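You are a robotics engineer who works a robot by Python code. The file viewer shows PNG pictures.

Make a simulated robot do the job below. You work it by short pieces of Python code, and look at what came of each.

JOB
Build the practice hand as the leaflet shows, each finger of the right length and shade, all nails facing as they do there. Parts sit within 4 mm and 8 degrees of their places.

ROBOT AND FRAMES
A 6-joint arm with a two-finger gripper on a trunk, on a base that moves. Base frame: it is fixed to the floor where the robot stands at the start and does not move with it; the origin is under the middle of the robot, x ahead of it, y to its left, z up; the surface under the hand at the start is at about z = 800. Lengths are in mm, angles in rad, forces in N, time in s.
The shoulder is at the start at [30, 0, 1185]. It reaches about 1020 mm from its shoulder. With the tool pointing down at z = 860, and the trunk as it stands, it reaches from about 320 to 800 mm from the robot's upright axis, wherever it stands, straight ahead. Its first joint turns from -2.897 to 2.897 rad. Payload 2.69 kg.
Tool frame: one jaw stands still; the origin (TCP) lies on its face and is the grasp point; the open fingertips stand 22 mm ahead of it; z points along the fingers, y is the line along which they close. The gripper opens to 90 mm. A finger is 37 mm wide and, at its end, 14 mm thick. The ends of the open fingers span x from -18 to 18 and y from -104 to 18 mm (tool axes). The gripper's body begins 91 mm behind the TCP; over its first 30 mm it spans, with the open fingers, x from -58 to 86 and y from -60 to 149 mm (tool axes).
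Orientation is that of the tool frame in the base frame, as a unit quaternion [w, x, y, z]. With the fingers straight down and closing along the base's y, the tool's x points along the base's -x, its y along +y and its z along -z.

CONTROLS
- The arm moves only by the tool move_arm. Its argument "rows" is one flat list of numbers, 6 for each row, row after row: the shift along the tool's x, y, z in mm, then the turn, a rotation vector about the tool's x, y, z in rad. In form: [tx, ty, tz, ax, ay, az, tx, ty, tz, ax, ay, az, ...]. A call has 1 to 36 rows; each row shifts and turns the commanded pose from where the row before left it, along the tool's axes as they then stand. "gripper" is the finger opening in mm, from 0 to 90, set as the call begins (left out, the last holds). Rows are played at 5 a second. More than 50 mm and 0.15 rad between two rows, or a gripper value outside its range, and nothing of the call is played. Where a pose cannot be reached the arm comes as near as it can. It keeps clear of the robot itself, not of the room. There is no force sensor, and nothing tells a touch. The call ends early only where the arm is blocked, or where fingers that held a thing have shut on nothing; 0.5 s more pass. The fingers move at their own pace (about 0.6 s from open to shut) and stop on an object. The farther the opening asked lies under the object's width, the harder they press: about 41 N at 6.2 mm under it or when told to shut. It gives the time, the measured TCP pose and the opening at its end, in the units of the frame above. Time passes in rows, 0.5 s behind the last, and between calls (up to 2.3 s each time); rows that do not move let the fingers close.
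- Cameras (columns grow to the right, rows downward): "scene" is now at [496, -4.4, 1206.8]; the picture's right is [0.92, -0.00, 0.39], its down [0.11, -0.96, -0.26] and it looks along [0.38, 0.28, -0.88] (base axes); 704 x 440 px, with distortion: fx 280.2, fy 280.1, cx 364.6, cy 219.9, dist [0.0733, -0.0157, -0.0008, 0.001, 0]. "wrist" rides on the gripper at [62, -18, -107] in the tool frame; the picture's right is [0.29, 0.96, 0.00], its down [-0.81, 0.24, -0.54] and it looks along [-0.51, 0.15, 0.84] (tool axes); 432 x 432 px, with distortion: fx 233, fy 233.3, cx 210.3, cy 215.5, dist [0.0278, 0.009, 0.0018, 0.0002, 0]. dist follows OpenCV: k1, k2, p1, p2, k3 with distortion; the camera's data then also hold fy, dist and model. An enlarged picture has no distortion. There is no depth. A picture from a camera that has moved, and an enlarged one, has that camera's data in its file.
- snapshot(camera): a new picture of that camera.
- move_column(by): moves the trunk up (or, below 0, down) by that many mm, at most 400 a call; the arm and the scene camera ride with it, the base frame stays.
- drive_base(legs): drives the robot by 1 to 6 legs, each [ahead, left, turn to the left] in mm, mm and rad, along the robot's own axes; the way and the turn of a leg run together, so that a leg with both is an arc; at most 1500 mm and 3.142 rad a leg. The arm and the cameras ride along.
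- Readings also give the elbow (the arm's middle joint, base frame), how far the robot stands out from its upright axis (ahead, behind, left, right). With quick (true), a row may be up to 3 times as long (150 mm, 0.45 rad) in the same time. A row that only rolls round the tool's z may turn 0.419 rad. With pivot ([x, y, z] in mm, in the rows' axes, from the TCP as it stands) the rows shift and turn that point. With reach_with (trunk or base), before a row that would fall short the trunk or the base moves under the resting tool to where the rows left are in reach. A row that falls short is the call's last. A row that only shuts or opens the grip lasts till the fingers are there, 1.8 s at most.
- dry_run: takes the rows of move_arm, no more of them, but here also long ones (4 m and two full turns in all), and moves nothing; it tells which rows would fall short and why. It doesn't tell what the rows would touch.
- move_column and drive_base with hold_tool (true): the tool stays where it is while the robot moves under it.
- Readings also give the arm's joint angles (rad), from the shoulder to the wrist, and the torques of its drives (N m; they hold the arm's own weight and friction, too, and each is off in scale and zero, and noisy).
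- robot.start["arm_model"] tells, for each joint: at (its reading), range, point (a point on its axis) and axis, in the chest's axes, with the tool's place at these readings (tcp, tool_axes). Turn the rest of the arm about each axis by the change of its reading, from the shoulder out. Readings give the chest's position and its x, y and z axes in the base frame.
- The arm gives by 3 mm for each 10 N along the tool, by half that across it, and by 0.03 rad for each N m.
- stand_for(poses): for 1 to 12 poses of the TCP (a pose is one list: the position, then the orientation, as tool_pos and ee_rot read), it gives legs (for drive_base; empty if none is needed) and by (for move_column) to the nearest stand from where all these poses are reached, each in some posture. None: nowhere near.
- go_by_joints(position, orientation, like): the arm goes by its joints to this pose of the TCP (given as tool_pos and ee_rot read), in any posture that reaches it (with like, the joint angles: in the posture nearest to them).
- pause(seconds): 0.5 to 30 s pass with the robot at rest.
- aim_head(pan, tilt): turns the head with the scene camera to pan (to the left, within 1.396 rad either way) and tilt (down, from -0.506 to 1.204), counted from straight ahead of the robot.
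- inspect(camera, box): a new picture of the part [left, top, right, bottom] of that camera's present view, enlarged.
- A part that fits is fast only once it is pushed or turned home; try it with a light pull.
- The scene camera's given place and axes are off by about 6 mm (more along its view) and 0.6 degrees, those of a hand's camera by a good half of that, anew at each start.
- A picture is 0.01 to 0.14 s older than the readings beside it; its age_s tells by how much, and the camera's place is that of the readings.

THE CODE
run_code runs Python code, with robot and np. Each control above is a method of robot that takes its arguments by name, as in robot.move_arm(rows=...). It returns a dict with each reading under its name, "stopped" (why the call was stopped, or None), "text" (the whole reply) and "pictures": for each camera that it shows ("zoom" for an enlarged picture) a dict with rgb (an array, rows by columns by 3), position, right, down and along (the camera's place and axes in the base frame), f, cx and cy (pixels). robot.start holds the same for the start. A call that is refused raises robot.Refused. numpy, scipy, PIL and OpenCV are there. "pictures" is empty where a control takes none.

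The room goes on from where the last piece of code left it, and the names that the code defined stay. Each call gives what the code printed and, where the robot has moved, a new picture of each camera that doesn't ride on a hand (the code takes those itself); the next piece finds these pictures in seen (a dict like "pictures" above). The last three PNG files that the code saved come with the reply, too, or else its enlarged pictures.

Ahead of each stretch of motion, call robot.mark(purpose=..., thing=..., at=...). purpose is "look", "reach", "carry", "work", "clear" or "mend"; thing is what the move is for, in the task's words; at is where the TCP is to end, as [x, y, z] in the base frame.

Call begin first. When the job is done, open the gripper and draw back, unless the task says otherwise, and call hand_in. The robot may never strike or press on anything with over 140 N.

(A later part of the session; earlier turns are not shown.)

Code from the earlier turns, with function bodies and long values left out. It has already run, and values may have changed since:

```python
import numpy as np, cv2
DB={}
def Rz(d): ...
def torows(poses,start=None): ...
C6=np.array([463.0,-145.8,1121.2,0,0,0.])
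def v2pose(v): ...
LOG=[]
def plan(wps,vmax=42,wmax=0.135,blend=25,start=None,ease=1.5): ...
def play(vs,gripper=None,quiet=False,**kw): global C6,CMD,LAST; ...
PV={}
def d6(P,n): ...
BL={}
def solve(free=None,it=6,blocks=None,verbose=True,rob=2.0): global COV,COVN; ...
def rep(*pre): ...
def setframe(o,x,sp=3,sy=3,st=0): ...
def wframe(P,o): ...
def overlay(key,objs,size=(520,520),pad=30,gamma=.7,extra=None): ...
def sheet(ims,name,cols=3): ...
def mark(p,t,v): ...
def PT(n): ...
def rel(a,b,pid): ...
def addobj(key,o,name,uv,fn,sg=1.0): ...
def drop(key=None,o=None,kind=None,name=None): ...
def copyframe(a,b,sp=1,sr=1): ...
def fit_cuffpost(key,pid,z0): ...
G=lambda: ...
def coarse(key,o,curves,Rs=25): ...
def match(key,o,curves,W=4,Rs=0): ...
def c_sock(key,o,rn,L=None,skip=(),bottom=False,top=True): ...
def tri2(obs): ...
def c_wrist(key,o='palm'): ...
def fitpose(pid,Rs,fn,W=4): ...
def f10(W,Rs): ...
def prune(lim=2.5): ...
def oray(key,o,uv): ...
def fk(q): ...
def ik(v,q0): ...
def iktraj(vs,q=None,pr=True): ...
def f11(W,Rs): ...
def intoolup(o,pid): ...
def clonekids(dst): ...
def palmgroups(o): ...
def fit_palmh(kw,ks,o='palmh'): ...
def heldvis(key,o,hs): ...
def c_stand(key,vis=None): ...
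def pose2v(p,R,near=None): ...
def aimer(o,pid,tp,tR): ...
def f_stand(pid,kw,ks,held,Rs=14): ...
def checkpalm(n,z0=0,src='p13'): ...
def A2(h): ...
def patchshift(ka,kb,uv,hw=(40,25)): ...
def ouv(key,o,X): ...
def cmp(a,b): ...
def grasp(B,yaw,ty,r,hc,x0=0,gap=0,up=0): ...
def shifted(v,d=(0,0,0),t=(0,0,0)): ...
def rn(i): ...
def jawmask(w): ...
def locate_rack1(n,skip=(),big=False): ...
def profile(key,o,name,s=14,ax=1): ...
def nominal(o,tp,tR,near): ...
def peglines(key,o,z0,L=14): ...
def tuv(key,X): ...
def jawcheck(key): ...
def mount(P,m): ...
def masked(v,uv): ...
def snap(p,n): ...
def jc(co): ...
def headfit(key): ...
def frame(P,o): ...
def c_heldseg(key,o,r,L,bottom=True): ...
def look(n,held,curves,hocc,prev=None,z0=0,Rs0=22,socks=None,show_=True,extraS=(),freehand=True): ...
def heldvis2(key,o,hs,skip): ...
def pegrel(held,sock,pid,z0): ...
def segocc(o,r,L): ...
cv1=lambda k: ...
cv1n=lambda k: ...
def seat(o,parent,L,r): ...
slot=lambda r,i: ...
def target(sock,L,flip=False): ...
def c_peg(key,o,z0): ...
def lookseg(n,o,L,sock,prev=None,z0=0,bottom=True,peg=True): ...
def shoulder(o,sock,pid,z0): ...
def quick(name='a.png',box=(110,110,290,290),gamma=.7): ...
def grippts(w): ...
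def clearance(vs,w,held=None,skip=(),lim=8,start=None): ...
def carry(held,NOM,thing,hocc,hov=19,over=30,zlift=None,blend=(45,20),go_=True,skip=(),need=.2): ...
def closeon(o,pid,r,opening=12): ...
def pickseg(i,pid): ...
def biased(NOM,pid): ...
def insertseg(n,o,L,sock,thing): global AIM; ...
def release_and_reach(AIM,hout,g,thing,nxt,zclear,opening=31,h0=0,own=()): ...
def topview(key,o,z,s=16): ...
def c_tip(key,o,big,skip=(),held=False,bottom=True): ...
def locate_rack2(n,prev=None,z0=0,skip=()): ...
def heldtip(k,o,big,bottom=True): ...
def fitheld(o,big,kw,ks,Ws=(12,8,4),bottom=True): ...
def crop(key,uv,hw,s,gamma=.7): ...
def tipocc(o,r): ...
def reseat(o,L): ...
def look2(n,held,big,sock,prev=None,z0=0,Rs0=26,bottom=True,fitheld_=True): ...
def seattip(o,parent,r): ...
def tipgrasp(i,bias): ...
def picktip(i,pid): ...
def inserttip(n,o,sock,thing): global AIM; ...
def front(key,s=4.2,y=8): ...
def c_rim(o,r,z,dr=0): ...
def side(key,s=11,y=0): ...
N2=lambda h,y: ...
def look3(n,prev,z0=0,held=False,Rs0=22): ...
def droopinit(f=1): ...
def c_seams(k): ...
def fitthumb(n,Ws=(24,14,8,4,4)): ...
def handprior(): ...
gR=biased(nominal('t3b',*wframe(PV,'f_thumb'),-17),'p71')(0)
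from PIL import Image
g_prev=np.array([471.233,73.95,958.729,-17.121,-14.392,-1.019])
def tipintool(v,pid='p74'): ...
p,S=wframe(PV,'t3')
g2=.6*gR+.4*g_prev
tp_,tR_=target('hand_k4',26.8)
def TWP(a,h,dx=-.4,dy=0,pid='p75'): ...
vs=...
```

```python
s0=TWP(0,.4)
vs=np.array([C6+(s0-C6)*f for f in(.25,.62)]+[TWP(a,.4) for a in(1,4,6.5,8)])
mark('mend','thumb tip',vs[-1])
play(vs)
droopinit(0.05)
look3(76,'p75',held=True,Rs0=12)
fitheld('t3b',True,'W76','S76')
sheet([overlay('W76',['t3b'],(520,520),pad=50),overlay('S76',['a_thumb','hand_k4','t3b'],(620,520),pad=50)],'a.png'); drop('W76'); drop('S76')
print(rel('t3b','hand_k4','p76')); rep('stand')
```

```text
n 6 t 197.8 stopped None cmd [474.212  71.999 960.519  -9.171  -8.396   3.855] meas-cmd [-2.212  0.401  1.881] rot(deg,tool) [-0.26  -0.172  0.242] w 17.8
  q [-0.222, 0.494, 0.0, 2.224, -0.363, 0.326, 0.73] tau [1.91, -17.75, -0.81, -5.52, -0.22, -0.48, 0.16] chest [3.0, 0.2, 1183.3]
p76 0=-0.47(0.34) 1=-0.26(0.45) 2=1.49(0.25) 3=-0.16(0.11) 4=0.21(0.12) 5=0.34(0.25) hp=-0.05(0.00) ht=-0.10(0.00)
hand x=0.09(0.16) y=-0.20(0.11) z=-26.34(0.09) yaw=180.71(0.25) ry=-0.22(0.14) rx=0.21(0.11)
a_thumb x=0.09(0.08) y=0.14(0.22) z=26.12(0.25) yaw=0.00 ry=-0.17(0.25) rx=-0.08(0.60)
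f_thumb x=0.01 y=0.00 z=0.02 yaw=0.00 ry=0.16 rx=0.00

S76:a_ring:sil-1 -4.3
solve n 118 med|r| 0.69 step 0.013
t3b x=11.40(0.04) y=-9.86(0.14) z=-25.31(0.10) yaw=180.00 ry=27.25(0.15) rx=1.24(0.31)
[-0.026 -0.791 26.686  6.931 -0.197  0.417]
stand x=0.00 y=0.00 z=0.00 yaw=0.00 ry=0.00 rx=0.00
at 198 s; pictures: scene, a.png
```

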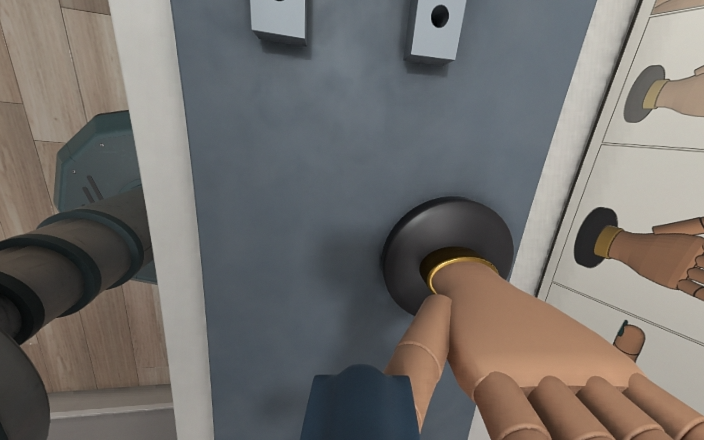

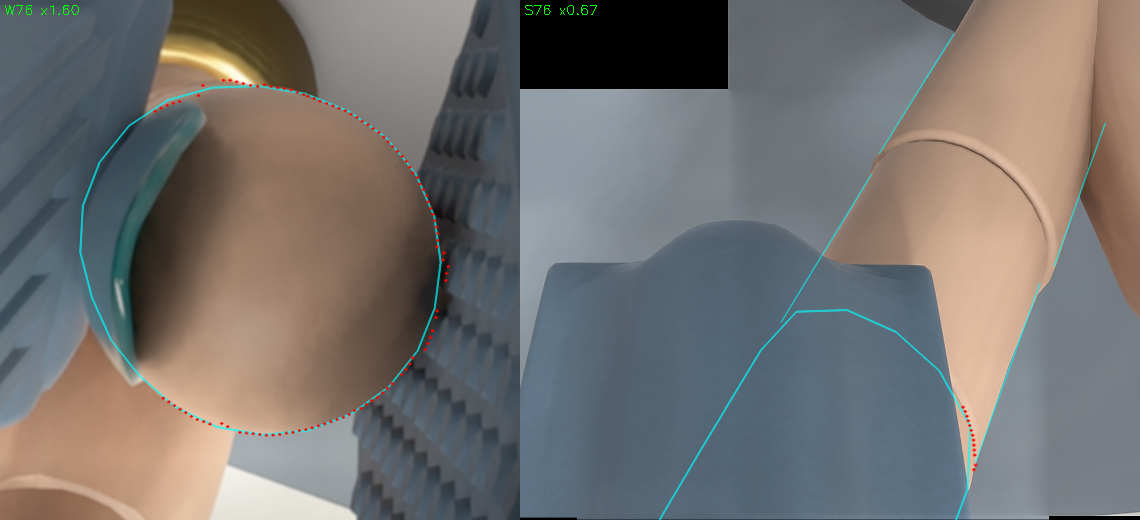

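```python
vs=np.array([TWP(a,h) for a,h in((6.5,.5),(3.5,.5),(.5,.4),(-1,.1),(-1,-.3))])
mark('mend','thumb tip',vs[-1])
play(vs)
look3(77,'p76',held=True,Rs0=12)
fitheld('t3b',True,'W77','S77')
sheet([overlay('W77',['t3b'],(520,520),pad=50),overlay('S77',['a_thumb','hand_k4','t3b'],(620,520),pad=50)],'a.png'); drop('W77'); drop('S77')
print(rel('t3b','hand_k4','p77'))
```

```text
n 5 t 198.9 stopped None cmd [475.654  71.621 961.128 -17.199  -8.949  -1.587] meas-cmd [-1.254  0.979  2.172] rot(deg,tool) [-0.328  0.075  0.139] w 17.8
  q [-0.185, 0.482, 0.0, 2.243, -0.169, 0.267, 0.646] tau [1.96, -17.87, -0.75, -6.14, -0.24, -0.76, 0.19] chest [3.0, -0.1, 1183.3]
p77 0=-0.37(0.35) 1=0.33(0.45) 2=1.82(0.25) 3=0.05(0.11) 4=0.30(0.12) 5=0.42(0.25) hp=-0.04(0.00) ht=-0.12(0.00)
hand x=-0.15(0.16) y=-0.36(0.11) z=-26.38(0.09) yaw=180.22(0.25) ry=-0.43(0.14) rx=0.22(0.11)
a_thumb x=-0.22(0.09) y=0.08(0.22) z=26.12(0.25) yaw=0.00 ry=-0.25(0.31) rx=-0.18(0.60)
f_thumb x=0.01 y=0.00 z=0.02 yaw=0.00 ry=0.16 rx=0.00

S77:a_ring:sil-1 -2.4 | S77:a_middle:sil-1 -2.6
solve n 111 med|r| 0.84 step 0.001
t3b x=11.51(0.04) y=-10.03(0.13) z=-24.84(0.10) yaw=180.00 ry=28.00(0.16) rx=1.47(0.29)
[-0.389 -0.849 26.883 -1.663  0.921  0.438]
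at 199 s; pictures: scene, a.png
```

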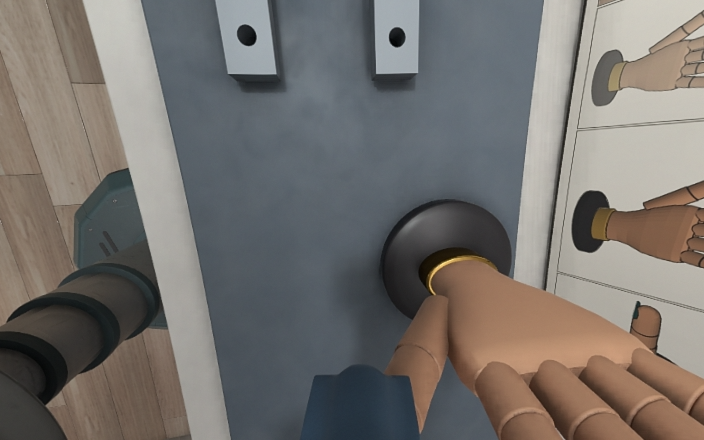

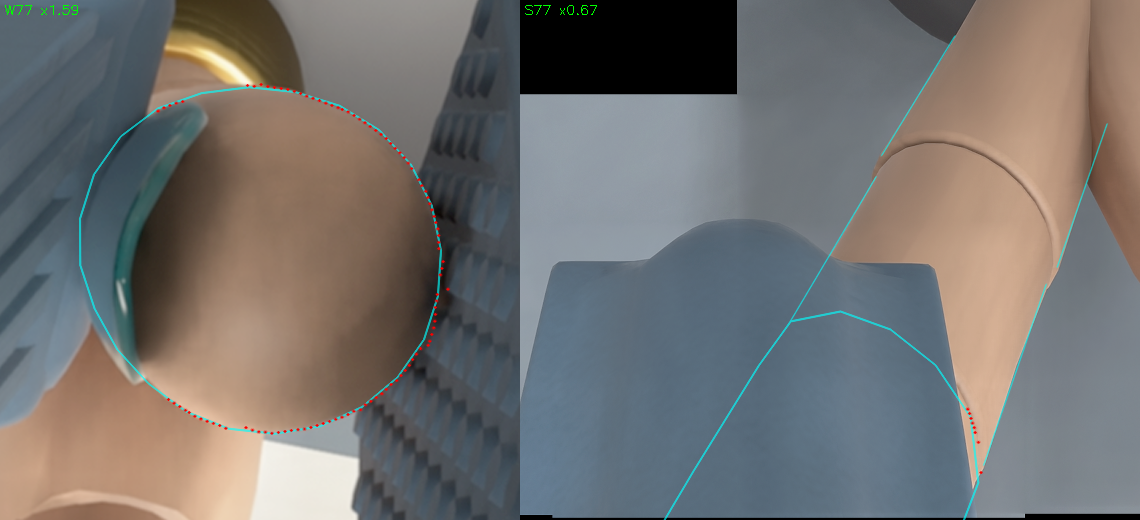

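```python
ax=tR_[:,2]
v1=shifted(C6,t=(0,1.8,0)); v2=shifted(C6,d=ax*8,t=(0,3,0)); v3=shifted(C6,d=ax*28,t=(0,3.5,0)); v4=shifted(C6,d=ax*52,t=(0,4,0)); v5=shifted(C6,d=ax*66,t=(0,4,0))
vs=np.array([C6,v1,v2,v3,v4,v5])
iktraj(vs); out=clearance(vs[2:],34,start=v1,lim=12)
```

```text
6 end [-0.24  0.32  0.    2.31 -0.16  0.36  0.68] maxstep [0.02 0.06 0.   0.03 0.01 0.04 0.01] min|q6| 0.26 max|q5|,|q7| [0.18 0.68]
clearances {('fixed', 'a_thumb'): (2.0, 0), ('fixed', 'f_thumb'): (0.5, 0), ('swing', 'a_thumb'): (11.9, 0), ('swing', 'f_thumb'): (7.7, 2)}
at 199 s; pictures: none, as the robot has not moved
```

```python
v1=shifted(C6,t=(0,2.5,0)); v2=shifted(C6,d=ax*8,t=(0,4,0)); v3=shifted(C6,d=ax*28,t=(0,4.2,0)); v4=shifted(C6,d=ax*52,t=(0,4.2,0)); v5=shifted(C6,d=ax*66,t=(0,4.2,0))
vs=np.array([C6,v1,v2,v3,v4,v5])
mark('clear','thumb tip',v5)
play(vs,gripper=34)
a=robot.snapshot(camera='wrist'); b=robot.snapshot(camera='scene')
Image.fromarray(a['pictures']['wrist']['rgb']).resize((864,864),Image.LANCZOS).save('w.png')
Image.fromarray(b['pictures']['scene']['rgb']).resize((1408,880),Image.LANCZOS).save('s.png')
droopinit(.5)
look3(78,'p77',Rs0=16)
```

```text
n 6 t 201.1 stopped None cmd [ 439.98    86.901 1014.793  -17.199   -8.949   -1.587] meas-cmd [-1.28   1.199  1.807] rot(deg,tool) [-0.328  0.075  0.139] w 34.1
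  q [-0.241, 0.309, 0.0, 2.318, -0.148, 0.368, 0.675] tau [1.57, -14.77, -0.41, -6.94, -0.15, -0.33, 0.13] chest [3.0, -0.1, 1183.3]
p78 0=0.11(0.48) 1=0.42(0.61) 2=1.92(0.35) 3=0.09(0.10) 4=0.26(0.13) 5=0.48(0.24) hp=-0.04(0.00) ht=-0.12(0.00)
hand x=0.17(0.14) y=-0.21(0.10) z=-26.36(0.09) yaw=180.14(0.25) ry=-0.19(0.14) rx=0.11(0.11)
a_thumb x=1.66(0.11) y=0.24(0.18) z=26.09(0.20) yaw=0.00 ry=2.48(0.36) rx=-0.22(0.53)
f_thumb x=-0.55(0.10) y=0.69(0.19) z=-0.11(0.22) yaw=0.00 ry=1.99(0.39) rx=0.02(0.57)
W78:f_thumb:o2 2.1

tip off at 0/18/35 [array([ 1.107,  0.934, -0.095]), array([ 2.512,  0.998, -0.15 ]), array([ 3.838,  1.058, -0.202])] [-0.008  4.475 -0.204]
at 201 s; pictures: scene, w.png, s.png, a.png
```

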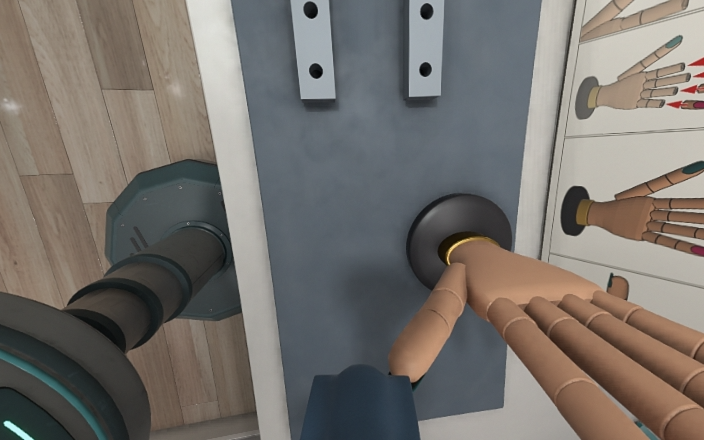

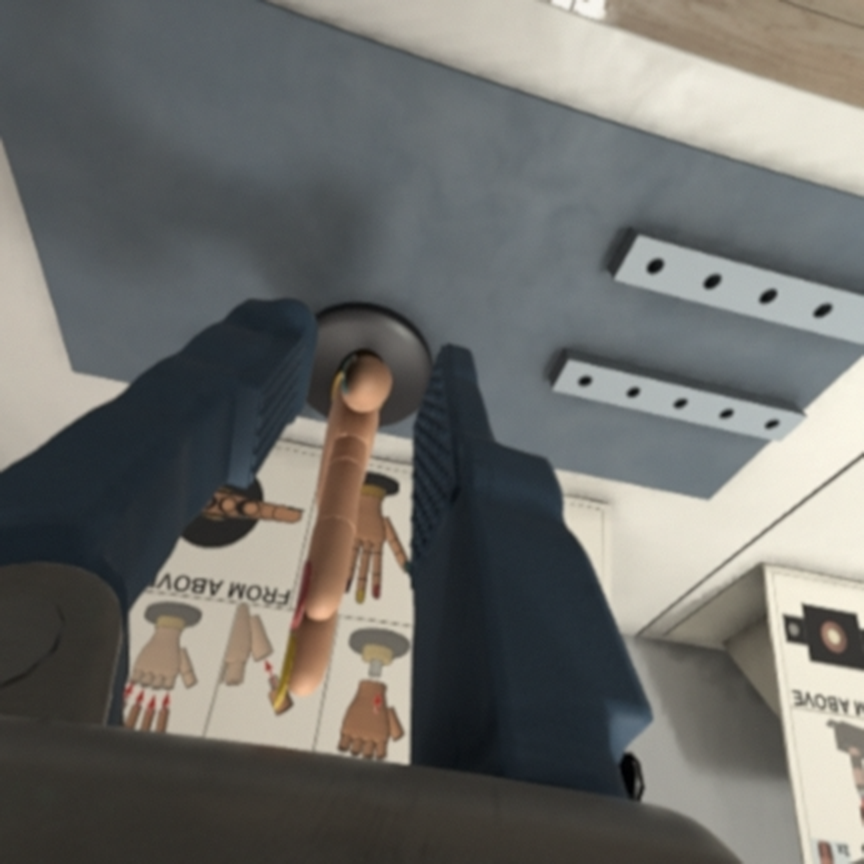

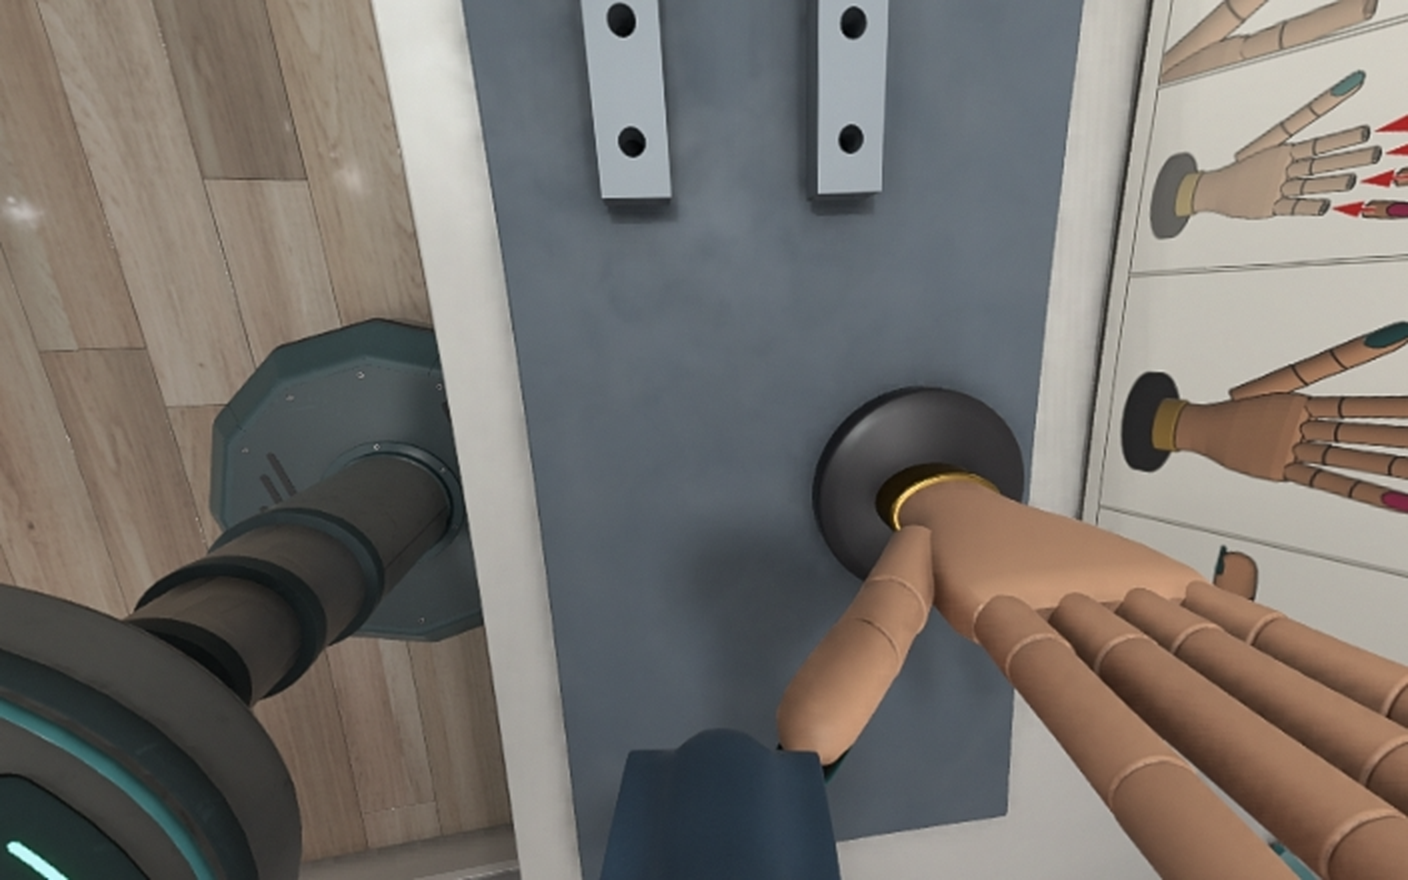

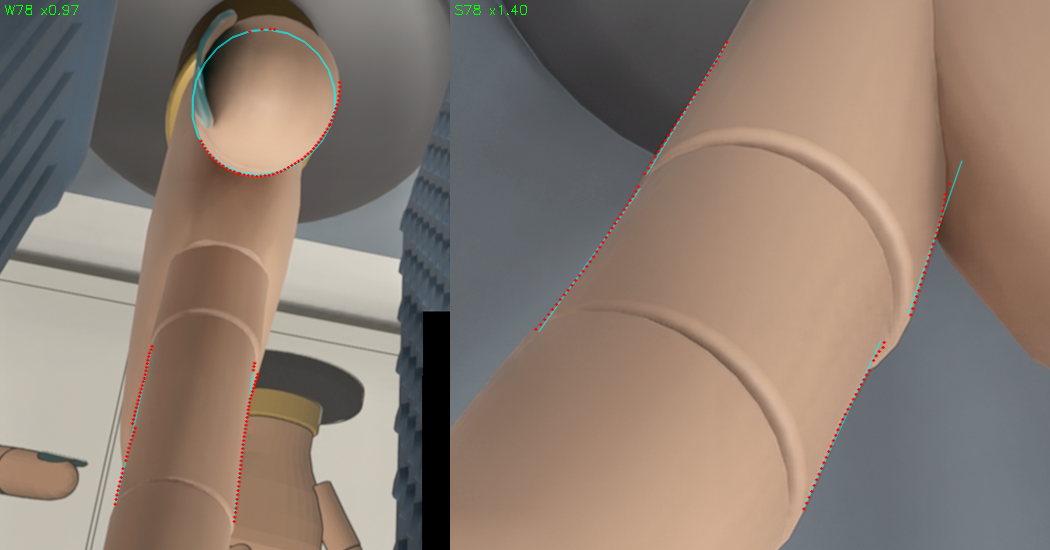

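```python
droopinit(1)
ks='S78'
for W in (20,12,6,4):
    DB[ks]['nomask']=True
    C=c_tip(ks,'f_thumb',True,('f_thumb','a_thumb','hand_k4','handbody'),bottom=False)
    C2=[]
    for nm,fn,kw_ in C:
        v0=kw_['vis']; kw2=dict(kw_); kw2['vis']=(lambda X,c,v0=v0: v0(X,c)&(X[:,2]<34)); C2.append((nm,fn,kw2))
    match(ks,'f_thumb',C2,W,0)
    match(ks,'a_thumb',c_sock(ks,'a_thumb','rr.t',26.1,skip=('a_thumb','handbody','hand_k4','f_thumb'),top=False),min(W,8),0)
    solve(free=lambda x:x.split('.')[0] in('a_thumb','f_thumb'),blocks=[k for k in BL if k[1]==ks],it=8,verbose=W==4,rob=W/2)
rep('a_thumb','f_thumb'); q,S=wframe(PV,'hand_k4'); p,R=wframe(PV,'f_thumb'); print('tip off at 0/18/35',[S.T@(p+R@[0,0,z]-q)-[0,0,26.1+z] for z in(0,18,35)],rel('f_thumb','hand_k4','p78')[3:])
sheet([overlay(ks,['a_thumb','f_thumb'],(900,900),pad=60)],'a.png'); drop(ks)
```

```text
solve n 177 med|r| 0.42 step 0.001
a_thumb x=1.67(0.10) y=0.03(0.19) z=26.63(0.21) yaw=0.00 ry=2.91(0.35) rx=-0.47(0.56)
f_thumb x=0.36(0.13) y=-0.03(0.23) z=0.56(0.23) yaw=0.00 ry=3.47(0.47) rx=-0.85(0.82)
tip off at 0/18/35 [array([2.063, 0.004, 1.075]), array([4.063, 0.419, 0.959]), array([5.952, 0.811, 0.849])] [-0.029  6.382 -1.323]
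at 201 s; pictures: a.png
```

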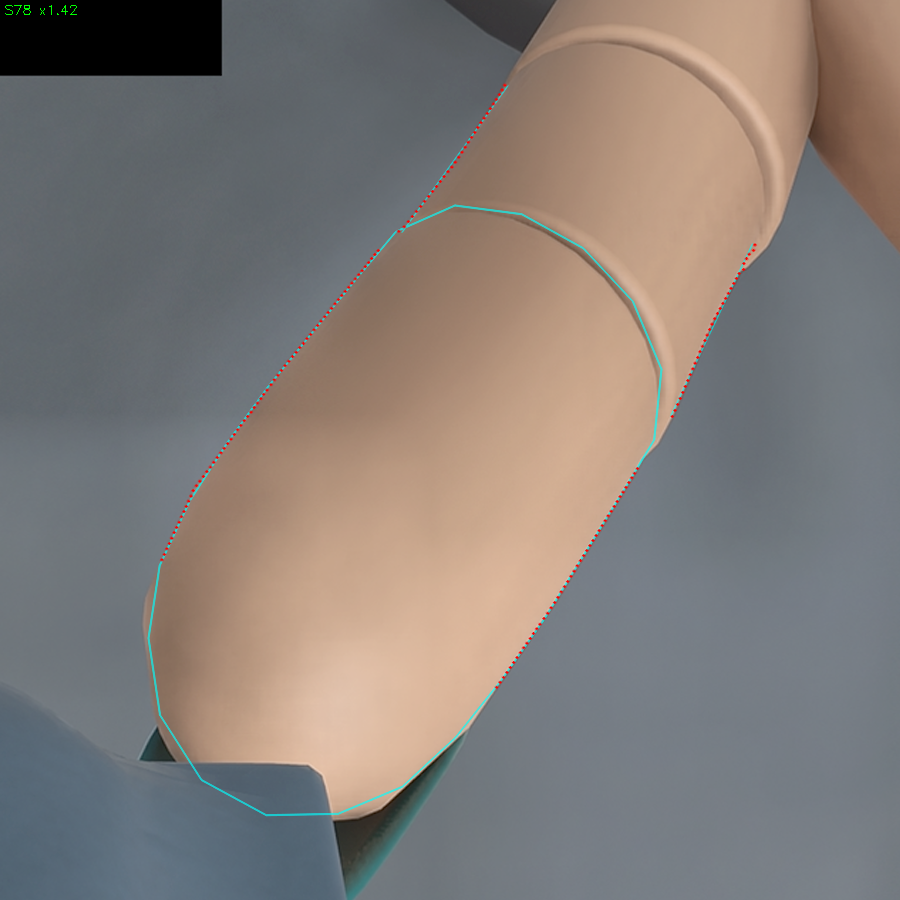

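```python
vE=np.array([410,80,1135,-17,-9,-1.5])
vs=plan([vE])
iktraj(vs); out=clearance(vs,60,lim=25)
d=robot.dry_run(rows=torows([v2pose(v) for v in vs])); print(d['text'][:300])
```

```text
4 end [-0.24  0.02  0.    2.29 -0.09  0.69  0.6 ] maxstep [0.   0.11 0.   0.02 0.03 0.11 0.03] min|q6| 0.37 max|q5|,|q7| [0.15 0.68]
clearances {('fixed', 'f_thumb'): (19.8, 0)}
every row is in reach
at 201 s; pictures: scene
```

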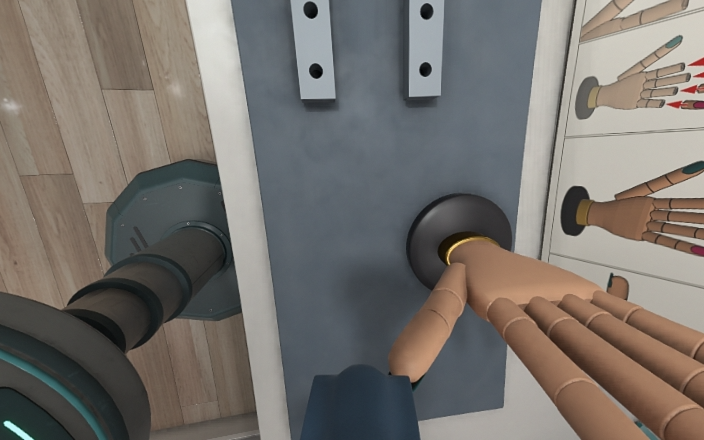

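```python
mark('clear','practice hand',vE)
play(vs,gripper=70)
a=robot.inspect(camera='wrist',box=[110,140,270,300]); b=robot.inspect(camera='scene',box=[340,150,704,440])
Image.fromarray(a['pictures']['zoom']['rgb']).save('w.png')
Image.fromarray(b['pictures']['zoom']['rgb']).resize((1100,int(1100*b['pictures']['zoom']['rgb'].shape[0]/b['pictures']['zoom']['rgb'].shape[1])),Image.LANCZOS).save('s.png')
```

```text
n 4 t 202.4 stopped None cmd [ 410.    80.  1135.   -17.    -9.    -1.5] meas-cmd [ 0.2  0.8 -0.4] rot(deg,tool) [0.18  0.149 0.065] w 70.1
  q [-0.246, 0.014, 0.0, 2.283, -0.093, 0.7, 0.604] tau [1.22, -10.91, -0.7, -9.34, -0.27, -0.32, 0.18] chest [1.8, 1.1, 1185.7]
at 202 s; pictures: scene, w.png, s.png
```

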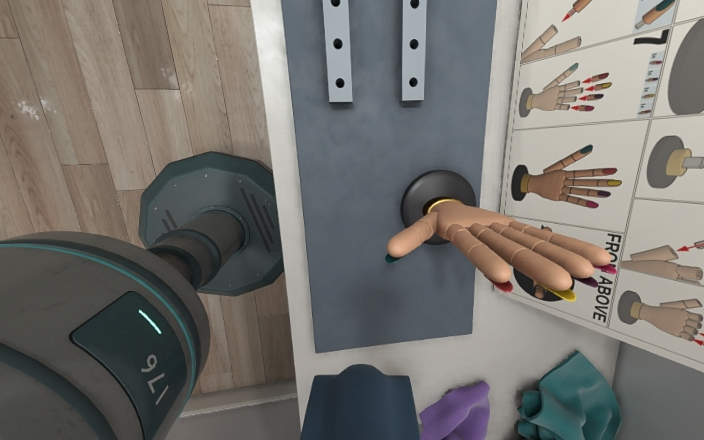

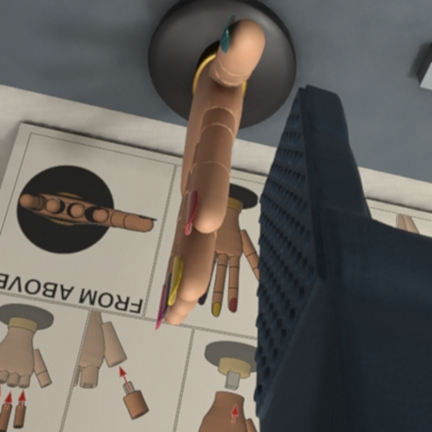

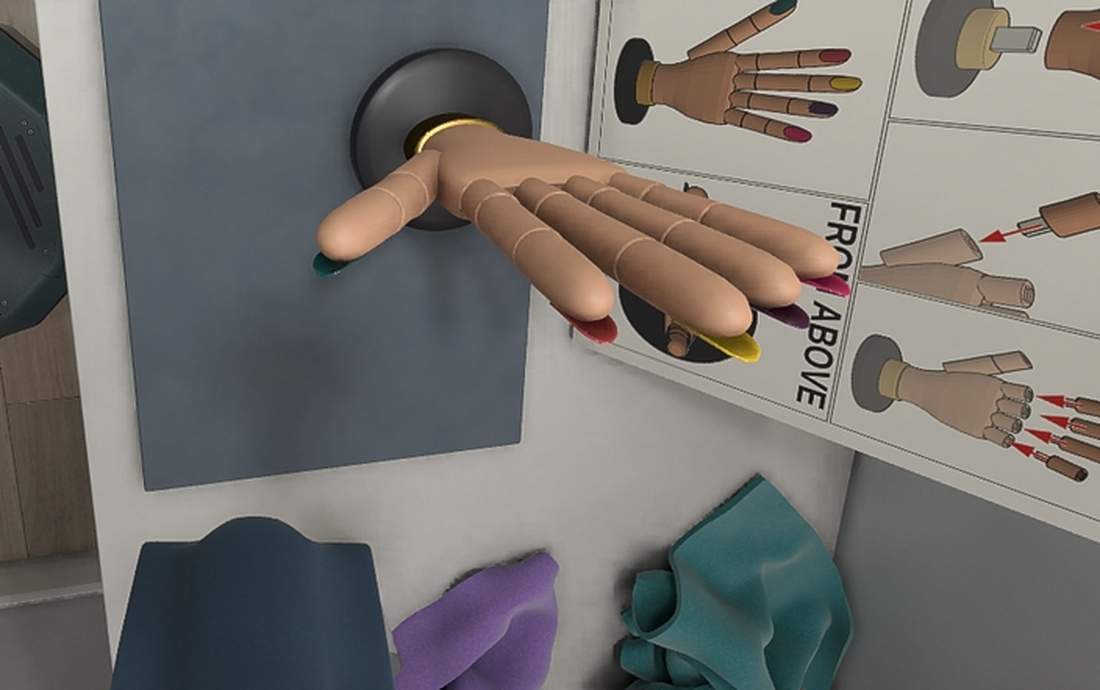

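Request:
hand_in()

```text
Handed in.
```

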